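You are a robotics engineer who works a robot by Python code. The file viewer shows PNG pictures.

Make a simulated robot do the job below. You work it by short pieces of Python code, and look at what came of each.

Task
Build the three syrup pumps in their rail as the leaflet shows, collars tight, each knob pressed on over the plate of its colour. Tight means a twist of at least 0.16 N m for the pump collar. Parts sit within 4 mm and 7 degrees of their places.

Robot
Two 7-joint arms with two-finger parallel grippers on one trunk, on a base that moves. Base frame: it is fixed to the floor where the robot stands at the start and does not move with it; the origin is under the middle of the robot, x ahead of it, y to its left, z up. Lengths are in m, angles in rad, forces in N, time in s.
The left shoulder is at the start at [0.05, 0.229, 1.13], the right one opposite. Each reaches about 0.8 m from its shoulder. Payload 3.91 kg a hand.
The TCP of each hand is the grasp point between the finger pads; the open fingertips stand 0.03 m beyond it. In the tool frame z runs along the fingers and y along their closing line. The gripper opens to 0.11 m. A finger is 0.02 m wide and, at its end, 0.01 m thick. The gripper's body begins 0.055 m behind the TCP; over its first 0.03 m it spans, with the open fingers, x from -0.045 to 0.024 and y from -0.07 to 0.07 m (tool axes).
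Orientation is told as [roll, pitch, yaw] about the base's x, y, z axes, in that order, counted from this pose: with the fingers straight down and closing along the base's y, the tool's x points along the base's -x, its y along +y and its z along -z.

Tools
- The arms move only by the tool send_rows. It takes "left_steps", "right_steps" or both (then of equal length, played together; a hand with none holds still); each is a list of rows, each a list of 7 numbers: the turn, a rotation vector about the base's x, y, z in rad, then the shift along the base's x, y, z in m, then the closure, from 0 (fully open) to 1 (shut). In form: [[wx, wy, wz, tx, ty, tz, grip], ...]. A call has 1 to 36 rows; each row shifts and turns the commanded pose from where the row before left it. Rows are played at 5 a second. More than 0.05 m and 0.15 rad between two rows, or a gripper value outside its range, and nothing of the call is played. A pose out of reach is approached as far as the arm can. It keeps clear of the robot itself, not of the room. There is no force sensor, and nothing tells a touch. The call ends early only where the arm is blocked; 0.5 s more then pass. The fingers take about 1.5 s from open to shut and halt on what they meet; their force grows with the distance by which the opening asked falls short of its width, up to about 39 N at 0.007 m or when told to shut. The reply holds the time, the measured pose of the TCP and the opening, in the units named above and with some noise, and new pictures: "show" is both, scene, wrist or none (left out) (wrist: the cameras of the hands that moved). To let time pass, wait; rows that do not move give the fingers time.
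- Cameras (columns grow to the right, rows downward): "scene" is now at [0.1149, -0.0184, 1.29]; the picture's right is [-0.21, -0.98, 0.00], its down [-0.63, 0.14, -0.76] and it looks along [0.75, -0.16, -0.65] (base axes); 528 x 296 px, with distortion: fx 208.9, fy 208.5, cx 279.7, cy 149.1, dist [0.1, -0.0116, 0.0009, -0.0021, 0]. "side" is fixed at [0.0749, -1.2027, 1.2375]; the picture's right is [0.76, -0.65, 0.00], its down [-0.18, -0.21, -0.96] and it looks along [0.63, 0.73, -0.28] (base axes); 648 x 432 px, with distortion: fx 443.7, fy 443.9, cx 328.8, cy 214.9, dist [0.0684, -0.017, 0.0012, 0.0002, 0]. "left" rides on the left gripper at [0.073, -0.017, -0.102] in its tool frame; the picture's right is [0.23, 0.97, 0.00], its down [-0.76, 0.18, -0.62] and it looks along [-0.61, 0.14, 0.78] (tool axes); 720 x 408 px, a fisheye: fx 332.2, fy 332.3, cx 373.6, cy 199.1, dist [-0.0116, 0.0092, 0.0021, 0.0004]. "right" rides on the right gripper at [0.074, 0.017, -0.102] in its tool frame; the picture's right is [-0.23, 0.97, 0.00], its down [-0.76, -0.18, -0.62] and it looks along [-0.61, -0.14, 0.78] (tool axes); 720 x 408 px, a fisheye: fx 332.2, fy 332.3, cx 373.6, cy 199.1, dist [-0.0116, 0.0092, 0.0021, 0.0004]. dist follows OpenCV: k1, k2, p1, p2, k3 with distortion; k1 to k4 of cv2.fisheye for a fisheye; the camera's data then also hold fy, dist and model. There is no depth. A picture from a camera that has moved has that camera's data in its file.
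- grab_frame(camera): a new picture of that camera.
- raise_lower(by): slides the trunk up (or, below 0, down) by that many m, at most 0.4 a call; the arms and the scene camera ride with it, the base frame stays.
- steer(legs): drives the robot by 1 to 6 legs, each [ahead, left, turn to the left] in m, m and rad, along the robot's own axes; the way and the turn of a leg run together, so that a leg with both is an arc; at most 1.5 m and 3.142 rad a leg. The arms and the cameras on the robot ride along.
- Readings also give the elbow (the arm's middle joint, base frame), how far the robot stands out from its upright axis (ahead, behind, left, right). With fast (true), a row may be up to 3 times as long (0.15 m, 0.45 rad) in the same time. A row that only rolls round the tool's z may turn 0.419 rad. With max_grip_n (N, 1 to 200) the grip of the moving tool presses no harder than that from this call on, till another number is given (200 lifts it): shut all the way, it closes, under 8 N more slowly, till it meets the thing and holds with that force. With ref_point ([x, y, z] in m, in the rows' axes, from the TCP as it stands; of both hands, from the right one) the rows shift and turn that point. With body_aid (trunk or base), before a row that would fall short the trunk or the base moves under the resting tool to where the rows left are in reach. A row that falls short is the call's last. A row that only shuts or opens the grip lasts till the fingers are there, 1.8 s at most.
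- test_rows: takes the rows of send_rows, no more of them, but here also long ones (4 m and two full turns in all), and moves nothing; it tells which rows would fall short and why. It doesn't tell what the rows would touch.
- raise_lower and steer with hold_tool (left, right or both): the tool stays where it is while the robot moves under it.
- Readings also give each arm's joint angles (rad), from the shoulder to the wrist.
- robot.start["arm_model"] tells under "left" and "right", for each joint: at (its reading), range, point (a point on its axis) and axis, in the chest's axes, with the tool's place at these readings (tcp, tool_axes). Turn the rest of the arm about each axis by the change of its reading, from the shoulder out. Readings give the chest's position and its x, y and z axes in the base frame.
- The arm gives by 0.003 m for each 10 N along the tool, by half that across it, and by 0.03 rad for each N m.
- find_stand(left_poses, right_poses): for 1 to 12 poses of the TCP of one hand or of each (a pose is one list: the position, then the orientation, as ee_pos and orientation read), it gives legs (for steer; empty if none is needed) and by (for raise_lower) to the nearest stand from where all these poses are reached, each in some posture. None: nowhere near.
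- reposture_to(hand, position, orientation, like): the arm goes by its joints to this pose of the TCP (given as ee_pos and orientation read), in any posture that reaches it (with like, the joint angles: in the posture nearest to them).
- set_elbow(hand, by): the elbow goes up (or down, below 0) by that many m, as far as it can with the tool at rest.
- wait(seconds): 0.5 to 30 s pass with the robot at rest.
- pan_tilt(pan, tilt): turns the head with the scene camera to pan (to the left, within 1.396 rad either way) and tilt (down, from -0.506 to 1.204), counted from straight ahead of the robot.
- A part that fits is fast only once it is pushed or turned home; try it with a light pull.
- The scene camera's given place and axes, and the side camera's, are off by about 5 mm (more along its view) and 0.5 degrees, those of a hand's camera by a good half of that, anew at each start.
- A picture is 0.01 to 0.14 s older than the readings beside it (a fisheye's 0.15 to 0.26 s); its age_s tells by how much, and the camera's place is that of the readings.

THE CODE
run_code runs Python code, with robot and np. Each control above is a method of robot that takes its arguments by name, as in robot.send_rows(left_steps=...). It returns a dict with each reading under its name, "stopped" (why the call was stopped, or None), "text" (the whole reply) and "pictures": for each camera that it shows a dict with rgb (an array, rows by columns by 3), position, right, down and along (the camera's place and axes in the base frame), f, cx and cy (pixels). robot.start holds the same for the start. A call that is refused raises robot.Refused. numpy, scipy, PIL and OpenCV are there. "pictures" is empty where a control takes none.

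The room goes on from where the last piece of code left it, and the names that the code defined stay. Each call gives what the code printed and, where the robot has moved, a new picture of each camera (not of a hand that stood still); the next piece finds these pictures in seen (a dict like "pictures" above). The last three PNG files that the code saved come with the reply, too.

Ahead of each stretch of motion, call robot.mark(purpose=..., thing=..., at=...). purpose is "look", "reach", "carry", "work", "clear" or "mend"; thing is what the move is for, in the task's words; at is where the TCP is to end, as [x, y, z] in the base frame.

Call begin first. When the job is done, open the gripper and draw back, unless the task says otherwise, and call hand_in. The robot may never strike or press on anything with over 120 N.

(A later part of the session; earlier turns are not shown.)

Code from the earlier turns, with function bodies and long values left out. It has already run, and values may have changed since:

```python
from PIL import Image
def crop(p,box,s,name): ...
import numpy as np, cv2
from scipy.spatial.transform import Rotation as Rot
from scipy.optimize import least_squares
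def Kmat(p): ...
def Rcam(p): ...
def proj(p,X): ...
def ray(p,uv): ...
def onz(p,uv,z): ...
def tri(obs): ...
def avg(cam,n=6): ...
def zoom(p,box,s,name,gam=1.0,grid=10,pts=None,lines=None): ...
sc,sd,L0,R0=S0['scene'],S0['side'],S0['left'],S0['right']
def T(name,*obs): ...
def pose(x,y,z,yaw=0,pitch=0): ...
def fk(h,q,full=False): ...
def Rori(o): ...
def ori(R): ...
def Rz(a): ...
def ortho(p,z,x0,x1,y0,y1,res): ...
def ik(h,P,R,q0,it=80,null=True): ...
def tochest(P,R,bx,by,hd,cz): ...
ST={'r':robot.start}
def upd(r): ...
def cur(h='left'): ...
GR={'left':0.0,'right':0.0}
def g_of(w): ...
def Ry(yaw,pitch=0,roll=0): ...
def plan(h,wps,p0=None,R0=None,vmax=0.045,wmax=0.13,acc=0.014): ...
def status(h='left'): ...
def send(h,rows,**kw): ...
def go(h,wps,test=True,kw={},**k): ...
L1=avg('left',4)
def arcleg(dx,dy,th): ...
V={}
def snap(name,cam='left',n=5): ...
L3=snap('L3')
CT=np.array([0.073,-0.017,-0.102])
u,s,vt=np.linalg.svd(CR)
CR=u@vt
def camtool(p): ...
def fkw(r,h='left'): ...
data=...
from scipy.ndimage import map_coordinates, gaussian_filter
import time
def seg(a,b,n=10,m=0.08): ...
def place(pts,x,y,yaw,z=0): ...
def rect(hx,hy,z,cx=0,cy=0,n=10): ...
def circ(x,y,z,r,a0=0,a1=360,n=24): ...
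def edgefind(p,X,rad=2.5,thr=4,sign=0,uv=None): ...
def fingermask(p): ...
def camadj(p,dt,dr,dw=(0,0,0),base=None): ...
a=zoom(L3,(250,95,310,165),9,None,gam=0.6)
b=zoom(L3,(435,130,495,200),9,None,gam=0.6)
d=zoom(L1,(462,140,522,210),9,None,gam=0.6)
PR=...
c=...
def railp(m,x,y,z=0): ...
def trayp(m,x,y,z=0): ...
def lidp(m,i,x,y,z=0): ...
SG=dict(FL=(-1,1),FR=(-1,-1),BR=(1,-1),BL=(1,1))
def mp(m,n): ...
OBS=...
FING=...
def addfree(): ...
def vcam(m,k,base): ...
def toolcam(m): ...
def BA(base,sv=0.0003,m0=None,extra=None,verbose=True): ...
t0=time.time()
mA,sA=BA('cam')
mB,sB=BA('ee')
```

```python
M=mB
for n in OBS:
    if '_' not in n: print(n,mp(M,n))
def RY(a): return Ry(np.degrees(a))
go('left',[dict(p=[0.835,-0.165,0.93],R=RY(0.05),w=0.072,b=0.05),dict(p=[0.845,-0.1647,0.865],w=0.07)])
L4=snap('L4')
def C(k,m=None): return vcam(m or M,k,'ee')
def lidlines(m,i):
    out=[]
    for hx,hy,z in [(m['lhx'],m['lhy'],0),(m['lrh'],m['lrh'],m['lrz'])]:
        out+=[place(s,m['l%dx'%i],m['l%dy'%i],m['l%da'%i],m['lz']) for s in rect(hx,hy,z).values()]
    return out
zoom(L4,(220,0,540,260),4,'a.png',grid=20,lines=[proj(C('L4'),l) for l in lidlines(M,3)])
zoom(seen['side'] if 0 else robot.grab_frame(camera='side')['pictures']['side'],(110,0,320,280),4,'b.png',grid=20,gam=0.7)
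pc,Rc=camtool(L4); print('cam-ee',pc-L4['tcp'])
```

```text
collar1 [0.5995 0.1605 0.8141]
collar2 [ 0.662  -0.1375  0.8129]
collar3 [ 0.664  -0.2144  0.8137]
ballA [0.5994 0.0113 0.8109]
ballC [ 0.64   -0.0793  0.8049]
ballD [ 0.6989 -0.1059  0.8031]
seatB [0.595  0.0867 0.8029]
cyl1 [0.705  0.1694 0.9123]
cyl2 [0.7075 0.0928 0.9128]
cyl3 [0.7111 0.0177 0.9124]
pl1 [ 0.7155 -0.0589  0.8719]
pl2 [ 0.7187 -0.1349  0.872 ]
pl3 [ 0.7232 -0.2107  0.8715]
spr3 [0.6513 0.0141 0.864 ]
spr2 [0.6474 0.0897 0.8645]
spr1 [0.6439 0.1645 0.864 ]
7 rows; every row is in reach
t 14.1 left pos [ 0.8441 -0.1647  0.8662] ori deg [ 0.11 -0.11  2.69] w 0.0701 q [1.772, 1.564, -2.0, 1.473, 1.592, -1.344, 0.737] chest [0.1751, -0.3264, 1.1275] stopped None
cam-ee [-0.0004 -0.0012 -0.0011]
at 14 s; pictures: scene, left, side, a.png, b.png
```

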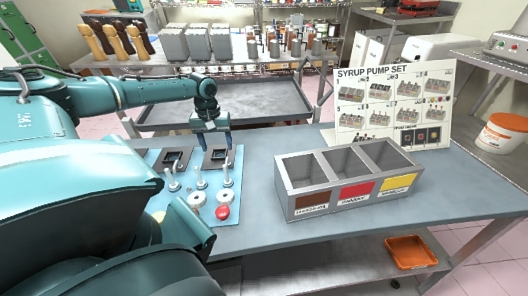

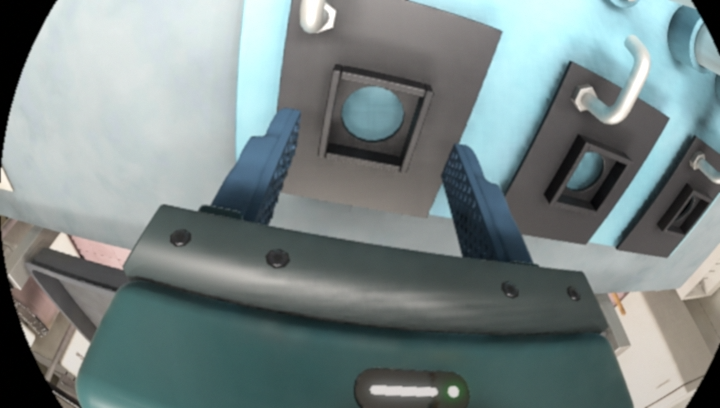

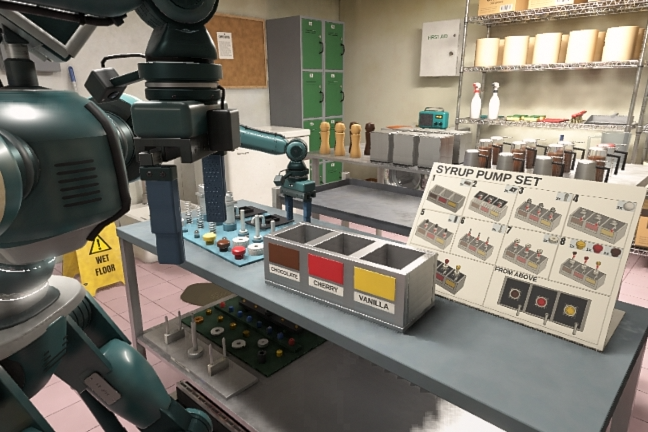

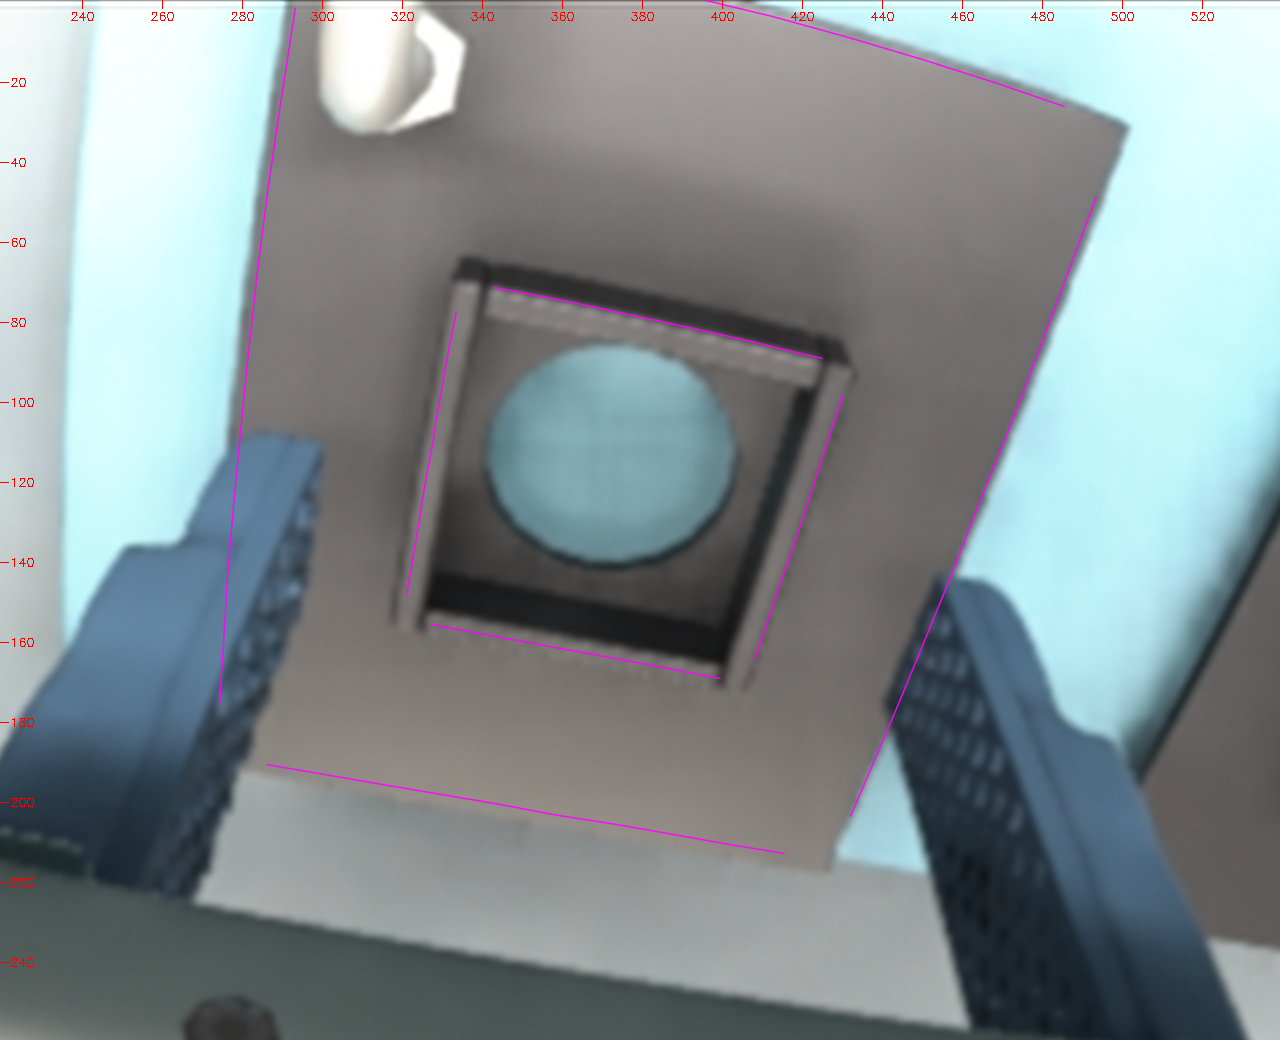

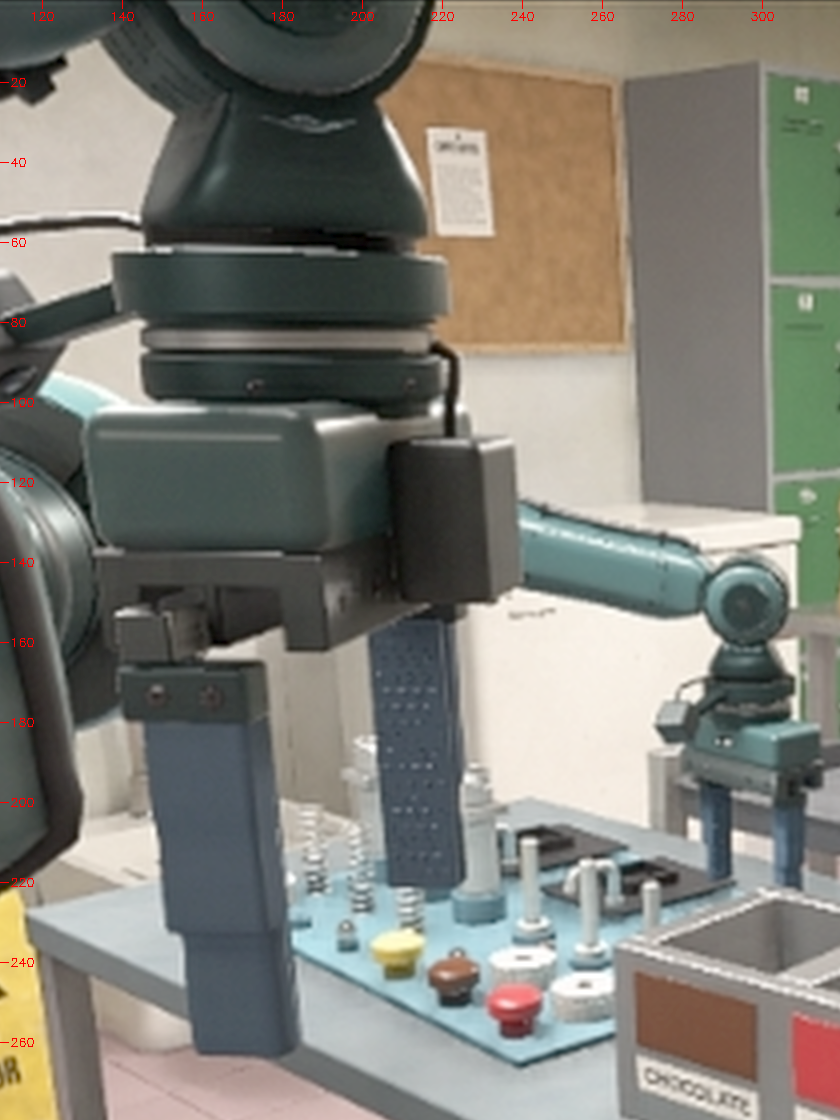

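```python
def efit(cams,fn,pri,rads=(4,2.5,1.8),thr=4,verbose=True,show=None):
    """cams: list of camera dicts; fn(m,i)-> list of polylines (or (polyline,sign)); pri: {k:(mu,sigma)}"""
    keys=list(pri); mu=np.array([pri[k][0] for k in keys]); sg=np.array([pri[k][1] for k in keys]); x=np.zeros(len(keys))
    def cv(m,i): return [c if isinstance(c,tuple) else (c,0) for c in fn(m,i)]
    for rad in rads:
        m=dict(zip(keys,mu+x*sg)); E=[]
        for i,p in enumerate(cams):
            es=[edgefind(p,c,rad,thr,s) for c,s in cv(m,i)]; e=[np.concatenate([a[j] for a in es]) for j in range(3)]
            fm=fingermask(p); ij=np.clip(np.round(e[0]).astype(int),0,[fm.shape[1]-1,fm.shape[0]-1]); e[2]&=fm[ij[:,1],ij[:,0]]==0; E.append(e)
        def raw(x):
            m=dict(zip(keys,mu+x*sg))
            return np.concatenate([(((proj(p,np.concatenate([c for c,s in cv(m,i)]))-E[i][0])*E[i][1]).sum(1))[E[i][2]] for i,p in enumerate(cams)])
        def res(x):
            r=raw(x)/0.5; return np.r_[np.sign(r)*np.sqrt(2*np.log1p(r*r/2)+1e-12),x]
        s=least_squares(res,x,x_scale=1.0,diff_step=None); x=s.x
    m=dict(zip(keys,mu+x*sg)); r=raw(x); sd_=np.sqrt(np.diag(np.linalg.inv(s.jac.T@s.jac)))*sg
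    if verbose: print(' '.join('%s=%.4f(%.1f)'%(k,m[k],e*1e3) for k,e in zip(keys,sd_)),'| n',len(r),'med %.2f'%np.median(np.abs(r)))
    if show:
        ims=[]
        for i,p in enumerate(cams):
            ls=[proj(p,c) for c,s in cv(m,i)]; al=np.concatenate(ls); lo=np.maximum(al.min(0)-15,0); hi=np.minimum(al.max(0)+15,p['rgb'].shape[1::-1])
            s_=min(1300/len(cams)/(hi[0]-lo[0]),850/(hi[1]-lo[1]),12)
            ims.append(zoom(p,(*lo,*hi),s_,None,grid=20,lines=ls))
        H=max(a.shape[0] for a in ims); Image.fromarray(np.hstack([np.pad(a,((0,H-a.shape[0]),(0,4),(0,0))) for a in ims])).save(show)
    return m
OBS['lid3_FL']['L4']=(501.7,30.7); OBS['lid3_BL']['L4']=(427.3,217)
OBS['rim3_FR']['L4']=(333,68.8); OBS['rim3_FL']['L4']=(433,90.7); OBS['rim3_BL']['L4']=(407,172.5); OBS['rim3_BR']['L4']=(318.3,156.5)
OBS['lid2_FR']['L4']=(570.5,61.5); OBS['lid2_FL']['L4']=(668.5,118); OBS['lid2_BL']['L4']=(586.5,243.5)
del OBS['lid1_FL']['sc']
M,sM=BA('ee',sv=0.0006,m0=M)
print({k:round(float(M[k]),4) for k in M if '.' not in k and k[:3] not in('sce','sid','rig')})
def lidfn(m,i):
    r=rect(m['hx'],m['hy'],0,n=14); return [place(s,m['x'],m['y'],m['a'],m['z']) for s in r.values()]+[circ(m['x'],m['y'],m['z'],m['r'],-70,70,12)]
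f=efit([C('L3'),C('L4')],lidfn,dict(x=(M['l3x'],.005),y=(M['l3y'],.005),a=(.05,.03),z=(M['lz'],.003),hx=(.064,.003),hy=(.052,.003),r=(.0175,.003)),show='a.png')
```

```text
ee cost 102.3 {'L0': 0.55, 'L1': 0.46, 'L2': 0.36, 'L3': 0.36, 'L4': 0.43, 'R0': 0.34, 'sc': 0.51, 'sc2': 0.31, 'sd': 0.56, 'fing': 0.4}
  L0 [('ballD', [1.8, 1.5])]
  L1 [('rim3_BR', [-1.7, -1.1])]
  sc [('rail_FL', [1.3, 0.9]), ('lid2_FR', [2.6, 0.3])]
  sd [('rail_BL', [2.8, -1.1]), ('lid2_FL', [-1.6, -0.4])]
{'rx': 0.6881, 'ry': -0.5428, 'ra': 0.2135, 'rz': 0.9065, 'rA': 0.1787, 'rB': 0.0694, 'wa': 0.0454, 'wb': 0.0539, 'wp': 0.1157, 'ph': 0.045, 'pz1': -0.0107, 'pz0': -0.0573, 'tx': 0.7415, 'ty': -0.0213, 'ta': 0.0479, 'tz': 0.7941, 'tA': 0.2295, 'tB': 0.1643, 'lz': 0.8029, 'lhx': 0.0636, 'lhy': 0.0521, 'lrh': 0.0248, 'lrz': 0.0118, 'lr': 0.017, 'l1x': 0.8296, 'l1y': 0.1347, 'l1a': 0.0503, 'l2x': 0.8373, 'l2y': -0.0148, 'l2a': 0.0493, 'l3x': 0.8445, 'l3y': -0.1652, 'l3a': 0.0535, 'fh': 0.0094, 'fz': 0.0299, 'lefttx': -0.0007, 'leftrx': 0.0019, 'leftty': 0.0013, 'leftry': -0.0009, 'lefttz': -0.0003, 'leftrz': -0.0017, 'L0dx': 0.0005, 'L0dy': 0.0009, 'L0dz': 0.0004, 'L1dx': -0.0006, 'L1dy': -0.0018, 'L1dz': 0.0003, 'L2dx': -0.0002, 'L2dy': 0.0005, 'L2dz': 0.0004, 'L3dx': 0.0001, 'L3dy': 0.0001, 'L3dz': 0.0001, 'L4dx': 0.0, 'L4dy': 0.0001, 'L4dz': -0.001}
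x=0.8448(0.3) y=-0.1654(0.1) a=0.0450(1.8) z=0.8024(0.5) hx=0.0649(0.2) hy=0.0524(0.1) r=0.0157(0.1) | n 103 med 0.19
at 14 s; pictures: a.png
```

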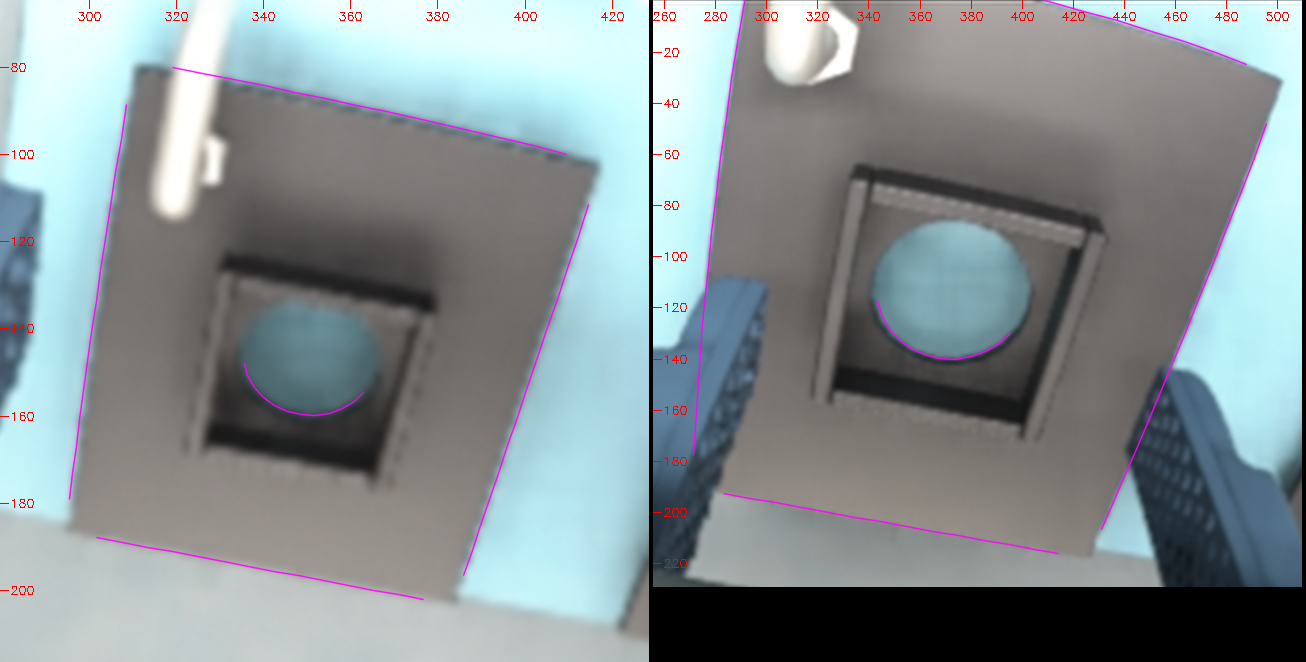

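```python
def grip(h,w=0.0,n=None,rows=1):
    kw={} if n is None else dict(max_grip_n=n)
    return send(h,[[0,0,0,0,0,0,g_of(w)]]*rows,**kw)
go('left',[dict(p=[0.8447,-0.1653,0.8355],R=RY(0.047),w=0.062,v=0.012)],test=False)
grip('left',0.0,n=30)
L5=snap('L5')
f=efit([C('L5')],lambda m,i:lidfn(dict(m,hx=.0649,hy=.0524,r=.0157),i),dict(x=(0.8447,.005),y=(-0.1653,.005),a=(.047,.03),z=(0.8024,.003)),show='a.png')
```

```text
t 15.6 left pos [ 0.8449 -0.1653  0.8378] ori deg [ 0.06 -0.11  2.69] w 0.0624 q [1.705, 1.534, -2.033, 1.443, 1.62, -1.246, 0.731] chest [0.1747, -0.3265, 1.1275] stopped None
t 16.4 left pos [ 0.845  -0.1651  0.8378] ori deg [ 0.06 -0.11  2.69] w 0.0494 q [1.703, 1.532, -2.032, 1.442, 1.62, -1.244, 0.73] chest [0.1736, -0.3272, 1.1266] stopped None
x=0.8453(0.1) y=-0.1649(0.1) a=0.0371(3.1) z=0.8035(0.2) | n 32 med 0.38
at 16 s; pictures: scene, left, side, a.png
```

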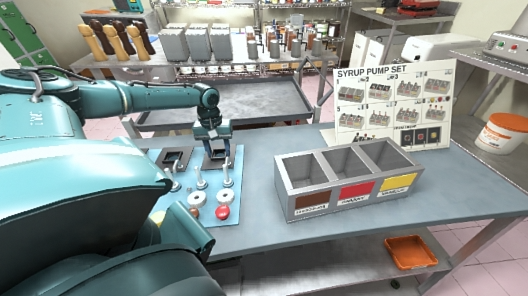

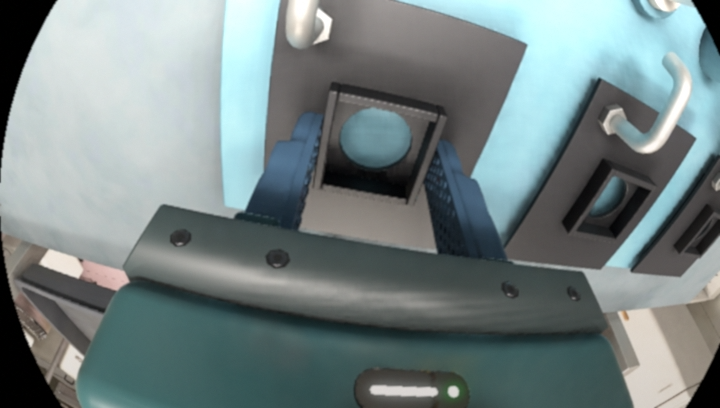

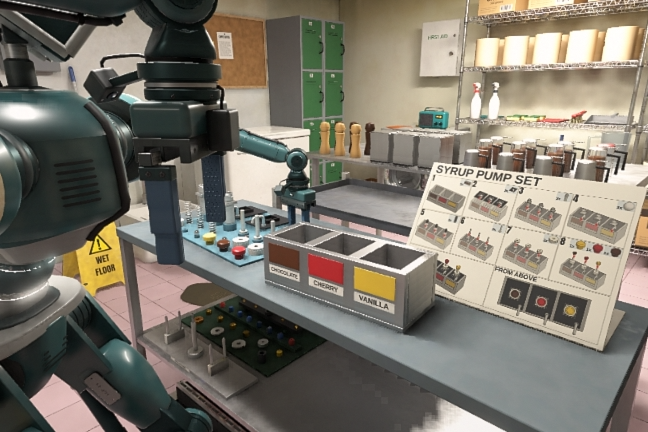

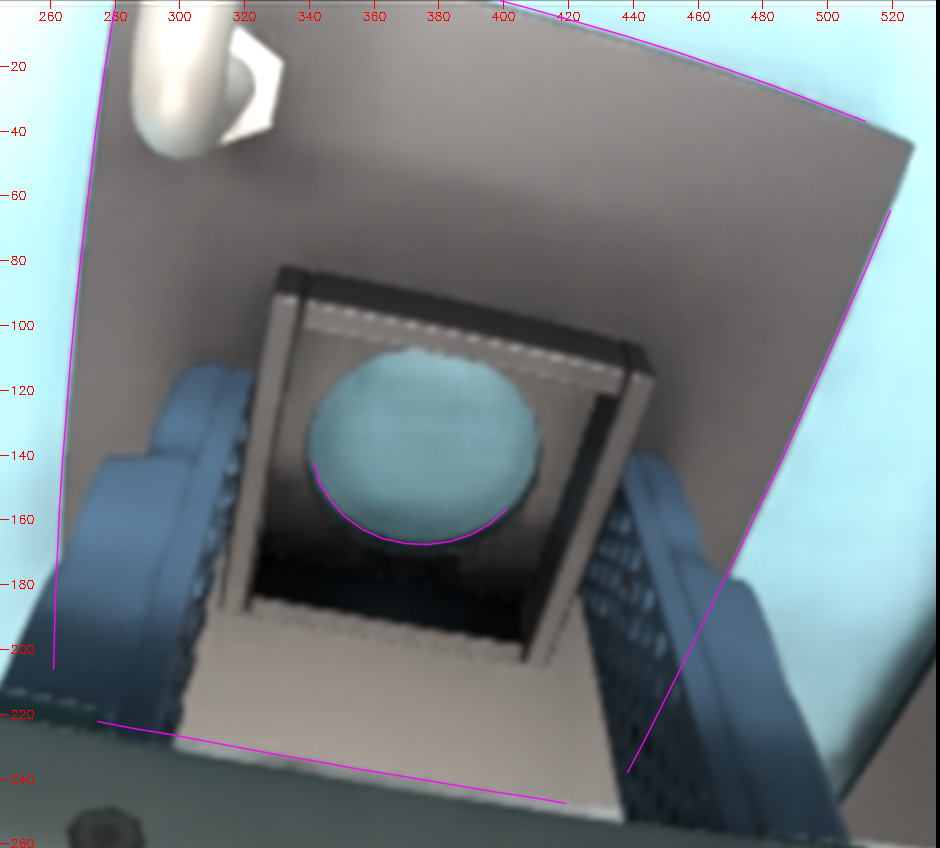

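```python
T('leaflet TL',(C('sc2'),(333,69.5)),(C('sd'),(433.5,162.5)),(C('L0'),(65,314)))
T('leaflet BR',(C('sc2'),(448.5,147.5)),(C('sd'),(602,351)))
W={i:railp(M,0,(2-i)*M['wp']) for i in(1,2,3)}; print(W)
robot.mark(purpose='carry',thing='pump lid onto the vanilla well',at=[*W[3][:2],0.945])
go('left',[dict(p=[0.845,-0.165,0.985],b=0.06),dict(p=[0.73,-0.40,1.0],R=RY(0.17),b=0.08),dict(p=[*W[3][:2],0.985],R=RY(M['ra']),b=0.03),dict(p=[*W[3][:2],0.965],v=0.012)],acc=0.01)
L6=snap('L6')
def raillines(m,wells=(1,2,3)):
    out=[]
    out+=list(rect(m['rB'],m['rA'],0,n=30).values())
    for i in wells: out+=list(rect(m['wb'],m['wa'],0,0,(2-i)*m['wp'],n=12).values())
    return [place(s,m['rx'],m['ry'],m['ra'],m['rz']) for s in out]
zoom(L6,(120,0,720,300),2.4,'a.png',grid=20,lines=[proj(C('L6'),l) for l in raillines(M)])
sd2=snap('sd2','side'); zoom(sd2,(320,180,460,300),8,'b.png')
```

```text
leaflet TL [ 0.9695 -0.5529  1.0501] (-0.1,0.4) (0.0,0.1) (-0.2,0.5)
leaflet BR [ 0.8724 -0.9884  0.7918] (0.0,-0.1) (-0.1,0.2)
{1: array([ 0.6635, -0.4297,  0.9065]), 2: array([ 0.6881, -0.5428,  0.9065]), 3: array([ 0.7126, -0.6558,  0.9065])}
20 rows; every row is in reach
t 20.9 left pos [ 0.7125 -0.6557  0.9621] ori deg [ 0.    0.11 12.15] w 0.0493 q [1.712, 0.272, -1.81, 0.878, 1.805, -1.501, 1.578] chest [0.1754, -0.3262, 1.1304] stopped None
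at 21 s; pictures: scene, left, side, a.png, b.png
```

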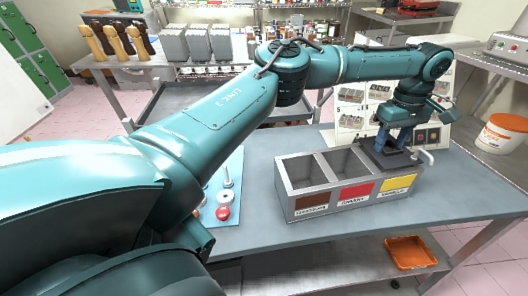

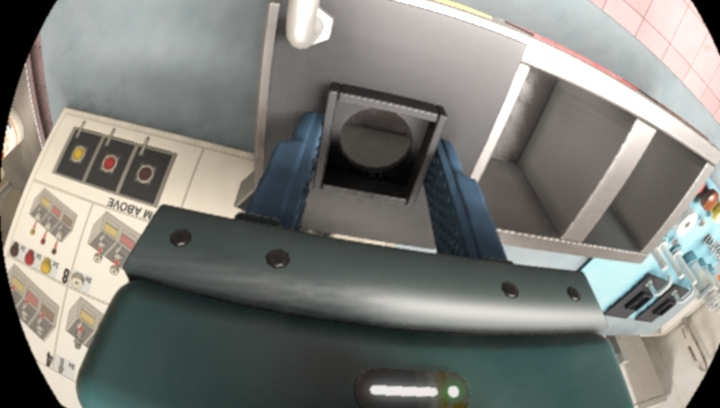

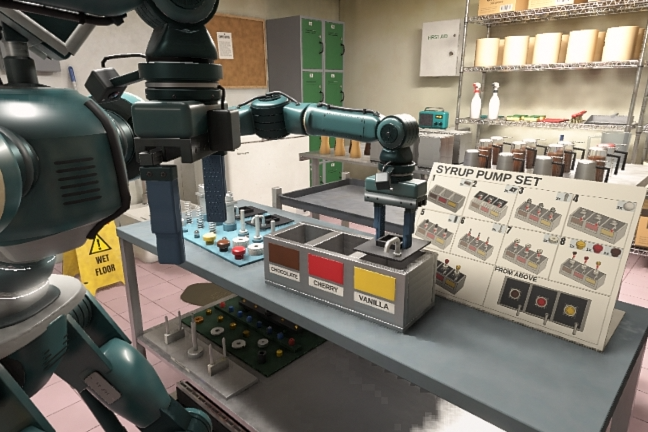

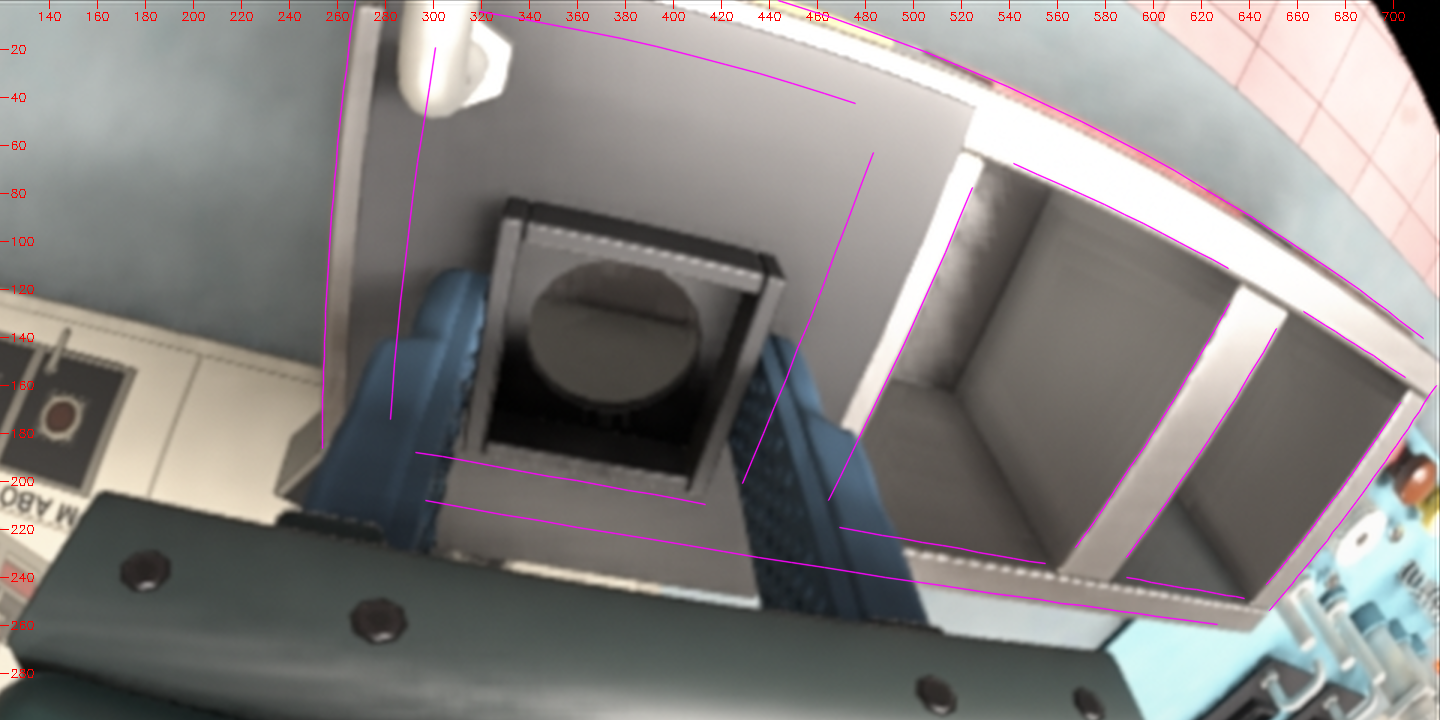

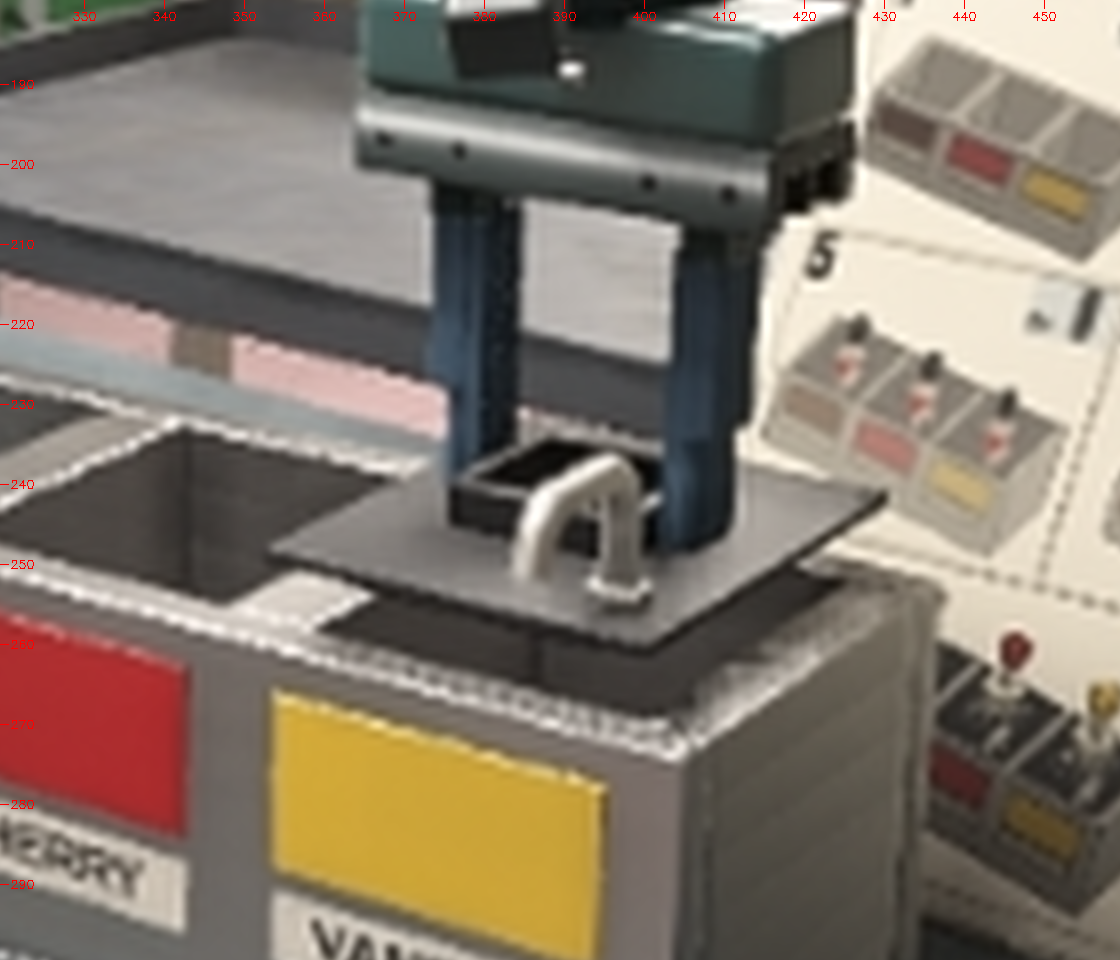

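```python
def railfn(sel):
    def fn(m,i):
        out=[]
        for nm in sel[i].split():
            if nm[0]=='o': s=rect(m['rB'],m['rA'],0,n=24)[nm[1]]
            else: s=rect(m['wb'],m['wa'],0,0,(2-int(nm[0]))*m['wp'],n=12)[nm[1]]
            out.append(place(s,m['rx'],m['ry'],m['ra'],m['rz']))
        return out
    return fn
rk=['rx','ry','ra','rz','rA','rB','wa','wb','wp']
selL2='1F 1R 1B 1L 2F 2R 2B 2L 3L oL oF oR'; selL6='1F 1R 1B 1L 2F 2R 2B 2L oR'
F=efit([C('L2'),C('L6')],railfn([selL2,selL6]),{k:(M[k],0.003 if k!='ra' else 0.02) for k in rk},rads=(3,2,1.5),show='a.png')
f=efit([C('L6')],lambda m,i:railfn([selL6])(dict(F,**m),i),{k:(F[k],0.003 if k!='ra' else 0.02) for k in rk[:4]},rads=(3,2,1.5))
print(railp(dict(F,**f),0,-F['wp']))
# lid in hand
def lidfn2(m,i):
    r=rect(0.0638,0.0524,0,n=14); out=[place(r[k],m['x'],m['y'],m['a'],m['z']) for k in 'FRL']
    r=rect(0.0248,0.0248,0.0118,n=10); out+=[place(r['F'],m['x'],m['y'],m['a'],m['z'])]
    return out+[circ(m['x'],m['y'],m['z'],0.0165,100,260,12)]
p,R=cur()
g=efit([C('L6')],lidfn2,dict(x=(p[0],.003),y=(p[1],.003),a=(.212,.02),z=(p[2]-0.0345,.002)),rads=(3,2,1.5),show='b.png'); print(p, camtool(L6)[0]-p)
```

```text
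rx=0.6887(0.1) ry=-0.5426(0.1) ra=0.2109(1.0) rz=0.9067(0.1) rA=0.1779(0.1) rB=0.0704(0.2) wa=0.0455(0.1) wb=0.0540(0.1) wp=0.1158(0.1) | n 222 med 0.21
rx=0.6889(0.1) ry=-0.5425(0.1) ra=0.2117(1.2) rz=0.9067(0.1) | n 80 med 0.31
[ 0.7132 -0.6557  0.9067]
x=0.7124(0.1) y=-0.6552(0.1) a=0.2190(2.6) z=0.9286(0.2) | n 42 med 0.39
[ 0.7125 -0.6557  0.9621] [-0.0015 -0.002   0.0014]
at 21 s; pictures: a.png, b.png
```

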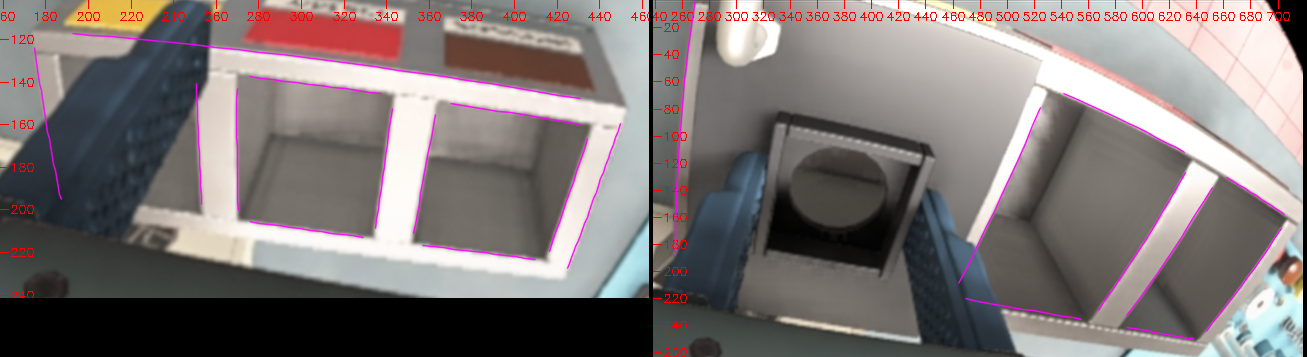

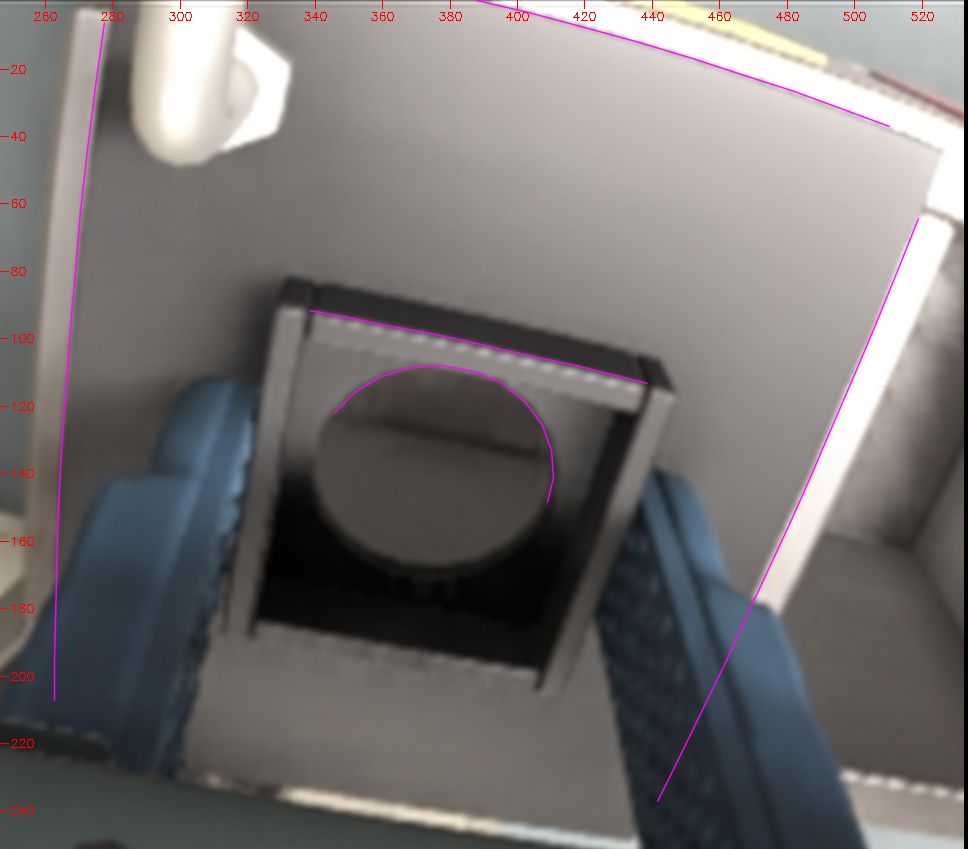

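```python
M.update(F)
W={i:railp(M,0,(2-i)*M['wp']) for i in(1,2,3)}
go('left',[dict(p=[0.7132,-0.6560,0.954],R=RY(0.2112),v=0.006,b=0.003),dict(p=[0.7132,-0.6560,0.940],v=0.004)],test=False)
L7=snap('L7'); p,R=cur()
g=efit([C('L7')],lidfn2,dict(x=(p[0],.003),y=(p[1],.003),a=(.212,.02),z=(p[2]-0.0338,.002)),rads=(3,2,1.5),show='a.png')
sd3=snap('sd3','side'); zoom(sd3,(335,210,445,290),11,'b.png')
```

```text
t 22.1 left pos [ 0.7126 -0.6572  0.9447] ori deg [ 0.06  0.11 12.15] w 0.0493 q [1.686, 0.262, -1.843, 0.86, 1.815, -1.463, 1.567] chest [0.173, -0.3263, 1.1321] stopped None
x=0.7126(0.1) y=-0.6565(0.1) a=0.2209(2.5) z=0.9109(0.2) | n 42 med 0.37
at 22 s; pictures: scene, left, side, a.png, b.png
```

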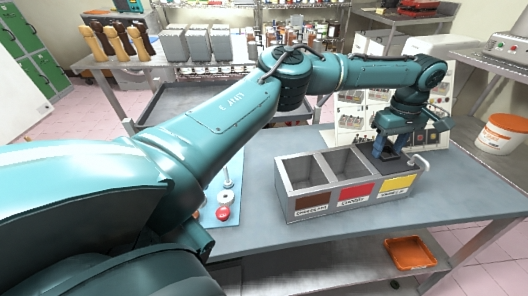

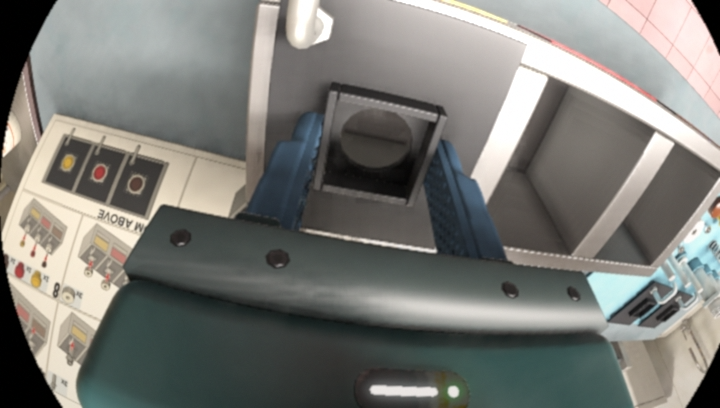

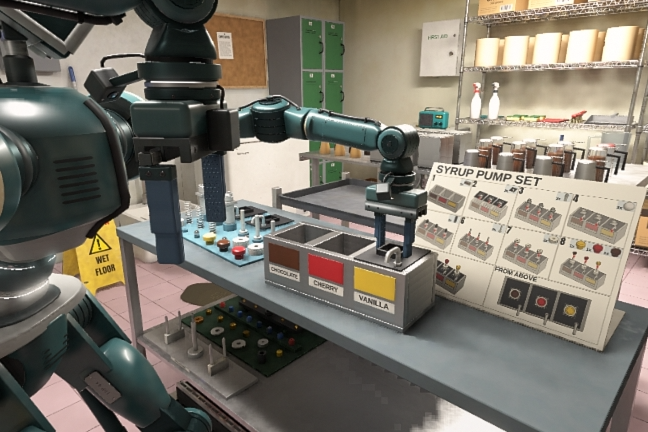

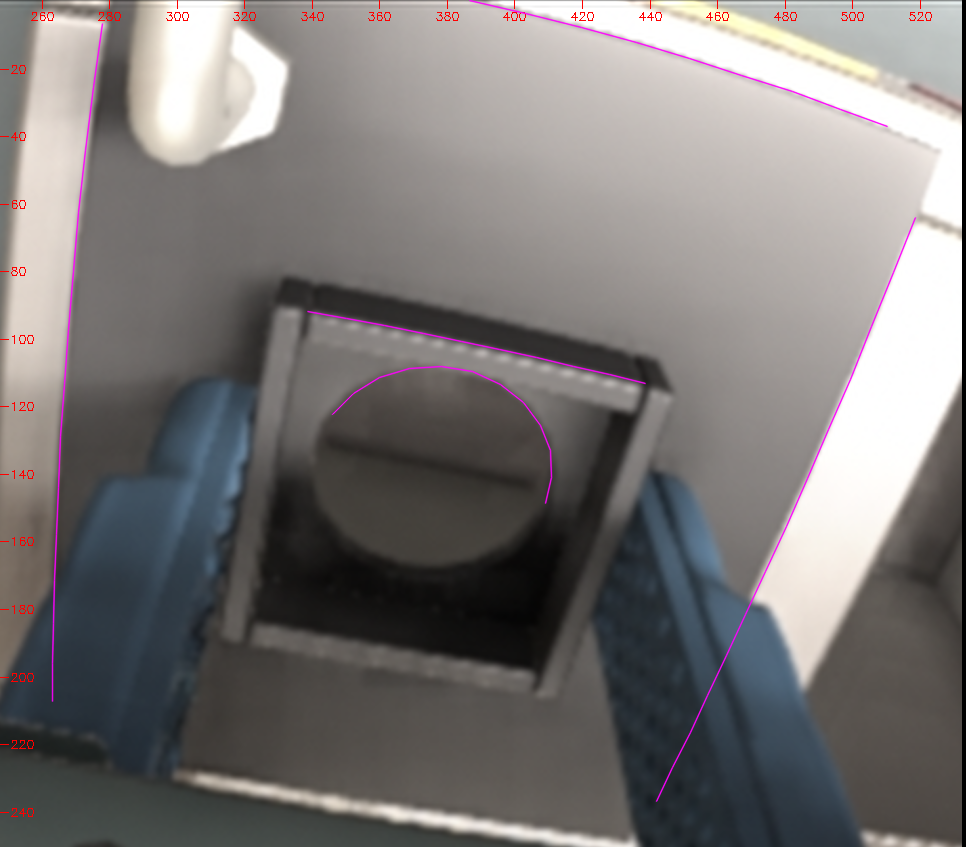

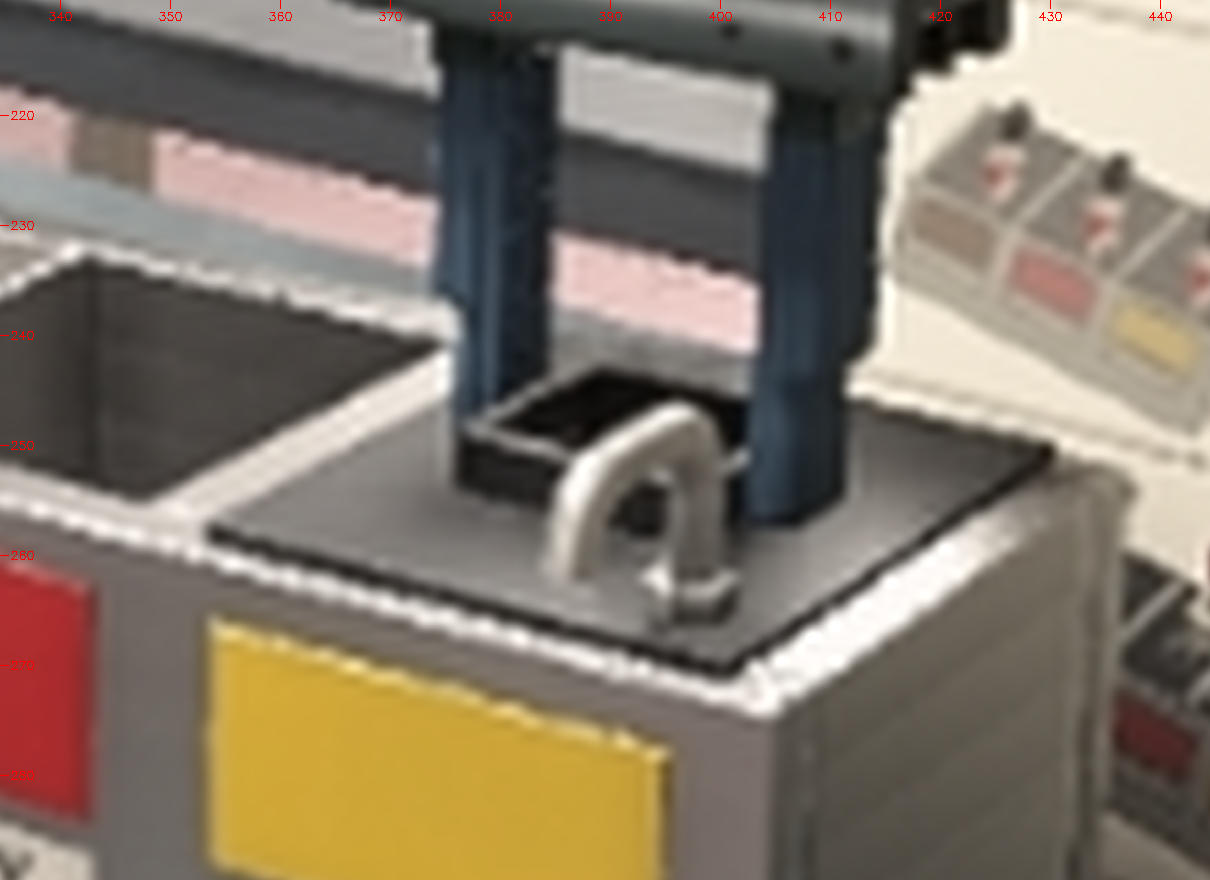

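```python
robot.mark(purpose='work',thing='push the pump lid home',at=[0.713,-0.656,0.942])
send('left',[[0,0,0,0.0002,0.0003,-0.002,1.0]]*2+[[0,0,0,0,0,-0.001,1.0]])
L8=snap('L8'); p,R=cur()
g=efit([C('L8')],lidfn2,dict(x=(p[0],.003),y=(p[1],.003),a=(.212,.02),z=(p[2]-0.0338,.002)),rads=(3,2,1.5))
for k in ['L7','L8']:
    f=efit([C(k)],lambda m,i:railfn([selL6])(dict(F,**m),i),{k:(F[k],0.003 if k!='ra' else 0.02) for k in rk[:4]},rads=(3,2,1.5))
sd4=snap('sd4','side'); zoom(sd4,(335,210,445,290),11,'b.png')
```

```text
t 22.8 left pos [ 0.7126 -0.6572  0.9445] ori deg [ 0.    0.11 12.15] w 0.0493 q [1.684, 0.262, -1.84, 0.859, 1.813, -1.463, 1.566] chest [0.1725, -0.3263, 1.1321] stopped None
x=0.7125(0.1) y=-0.6566(0.1) a=0.2208(2.7) z=0.9108(0.2) | n 41 med 0.39
rx=0.6876(0.1) ry=-0.5435(0.1) ra=0.2091(1.2) rz=0.9083(0.1) | n 80 med 0.32
rx=0.6876(0.1) ry=-0.5436(0.1) ra=0.2091(1.2) rz=0.9080(0.1) | n 79 med 0.32
at 23 s; pictures: scene, side, b.png
```

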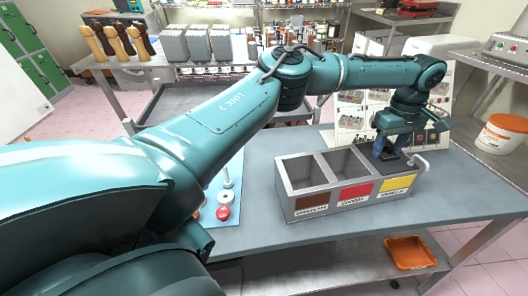

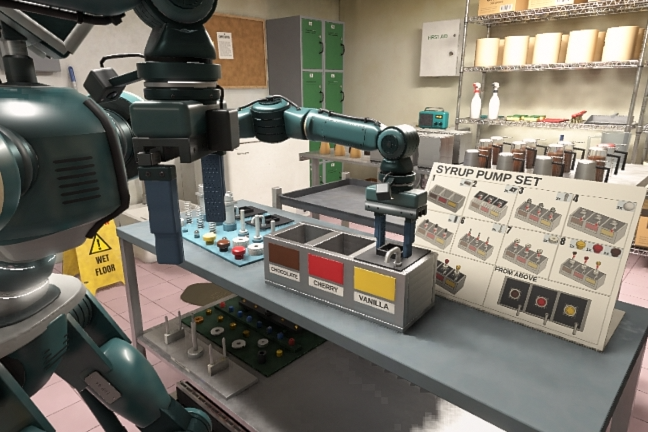

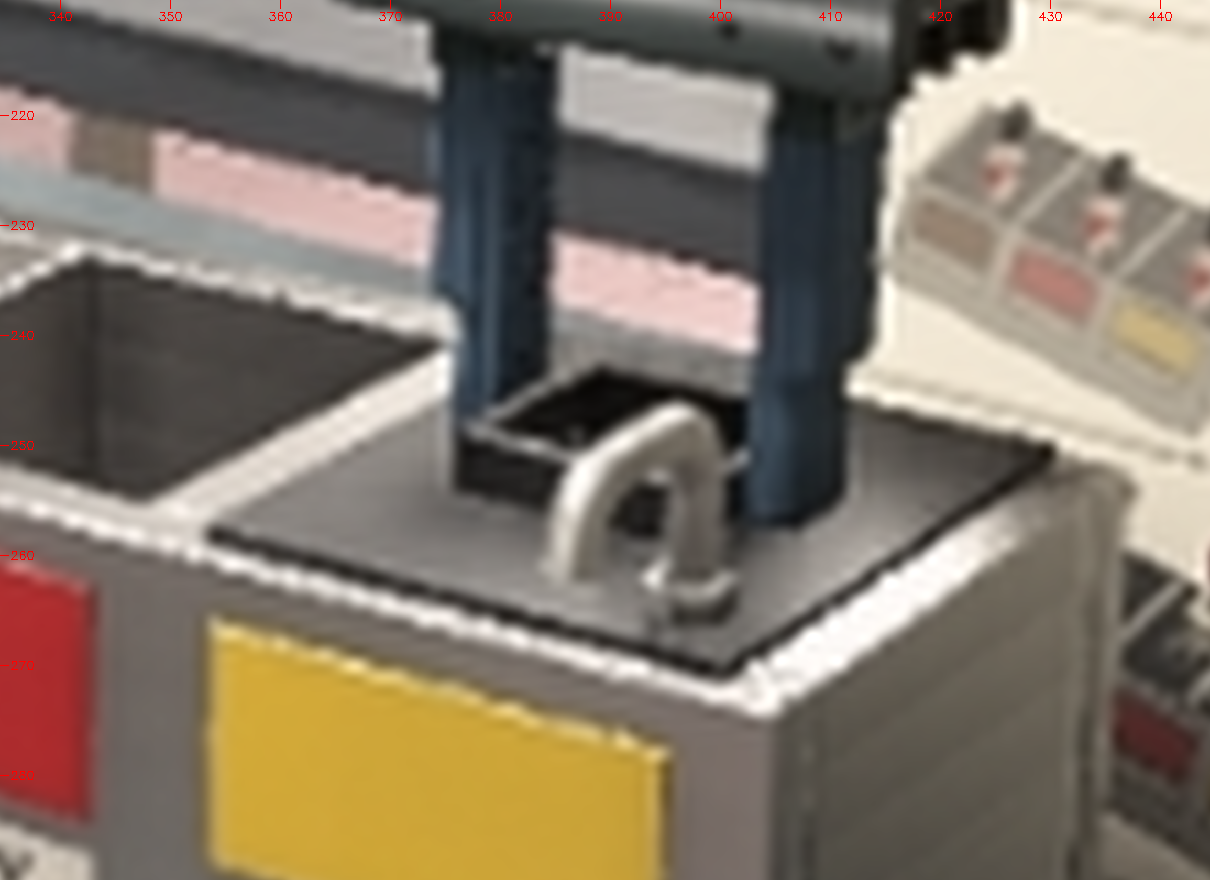

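```python
CMD={'left':[np.array([0.7137,-0.6557,0.9357]),RY(0.2112)]}
def send(h,rows,**kw):
    for i in range(0,len(rows),36):
        ch=rows[i:i+36]; r=upd(robot.send_rows(**{h+'_steps':ch},**kw)); GR[h]=ch[-1][6]
        if r['stopped']:
            print(r['text']); CMD[h]=list(cur(h)); break
        if h in CMD:
            for w in ch: CMD[h]=[CMD[h][0]+np.array(w[3:6]),Rot.from_rotvec(w[:3]).as_matrix()@CMD[h][1]]
    status(h); return r
def status(h='left'):
    r=ST['r']; s='t %.1f %s pos %s ori %s w %.4f q %s'%(r['t'],h,np.array(r[h+'_ee_pos']),np.round(np.degrees(r[h+'_orientation']),2),r[h+'_width'],np.round(r[h+'_joint angles'],2))
    if h in CMD:
        p,R=cur(h); s+=' | meas-cmd mm %s deg %s'%(np.round((p-CMD[h][0])*1e3,1),np.round(np.degrees(Rot.from_matrix(R@CMD[h][1].T).as_rotvec()),2))
    print(s,'stopped',r['stopped'])
def go(h,wps,test=True,kw={},pre=[],**k):
    p0,R0_=CMD[h] if h in CMD else cur(h); g0=GR[h]
    for w in pre: p0=p0+np.array(w[3:6]); R0_=Rot.from_rotvec(w[:3]).as_matrix()@R0_; GR[h]=w[6]
    rows=[list(map(float,w)) for w in pre]+plan(h,wps,p0,R0_,**k); GR[h]=g0
    if test:
        t=robot.test_rows(**{h+'_steps':rows[:36]})['text']
        if 'every row is in reach' not in t: print(len(rows),'rows;',t); raise RuntimeError('not in reach')
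    return send(h,rows,**kw)
def snap(name,cam='left',n=5):
    p=avg(cam,n); p['cam']=cam
    if cam in('left','right'):
        p['ee'],p['Ree']=cur(cam); p['tcp'],p['Rt']=cur(cam); p['w']=ST['r'][cam+'_width']
        if cam in CMD: p['cmd'],p['Rcmd']=CMD[cam][0].copy(),CMD[cam][1].copy()
    V[name]=p; return p
def rel(w,dz=0.0): return ([[0,0,0,0,0,dz,GR['left']]] if dz else [])+[[0,0,0,0,0,0,g_of(w)]]
robot.mark(purpose='clear',thing='pump lid on the vanilla well',at=[0.713,-0.656,0.99])
send('left',rel(0.068,0.006))
robot.mark(purpose='reach',thing='pump lid (middle one on the tray)',at=[0.8373,-0.0148,0.836])
go('left',[dict(p=[0.7137,-0.6557,1.01],b=0.04),dict(p=[0.80,-0.25,1.0],R=RY(0.08),b=0.12),dict(p=[0.8373,-0.0148,0.95],R=RY(0.048),b=0.05),dict(p=[0.8373,-0.0148,0.865],b=0),dict(p=[0.8373,-0.0148,0.8362],v=0.012)])
L9=snap('L9'); p,R=cur()
g=efit([C('L9')],lidfn2,dict(x=(p[0],.003),y=(p[1],.003),a=(.048,.02),z=(0.803,.002)),rads=(4,2,1.5),show='a.png')
sd5=snap('sd5','side')
box=[(x,y,z) for x in(0.06,0.10) for y in(-0.035,0.0) for z in(-0.125,-0.085)]
zoom(sd5,(215,150,315,240),11,'b.png',pts=proj(C('sd5'),np.array([CT,(0.1,-0.017,-0.102),(0.073,-0.017,-0.08)])@R.T+p))
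```

```text
t 23.5 left pos [ 0.7136 -0.6554  0.9436] ori [ 0.06  0.   12.26] w 0.0682 q [ 1.68  0.26 -1.84  0.87  1.81 -1.46  1.57] | meas-cmd mm [-0.1  0.3  1.9] deg [0.06 0.01 0.16] stopped None
t 28.5 left pos [ 0.8368 -0.0154  0.837 ] ori [ 0.   -0.17  3.27] w 0.0682 q [ 1.97  1.81 -2.17  1.3   1.54 -1.34  0.35] | meas-cmd mm [-0.5 -0.6  0.8] deg [ 0.01 -0.17  0.52] stopped None
x=0.8387(0.1) y=-0.0155(0.1) a=0.0504(2.3) z=0.8016(0.2) | n 37 med 0.19
at 28 s; pictures: scene, left, side, a.png, b.png
```

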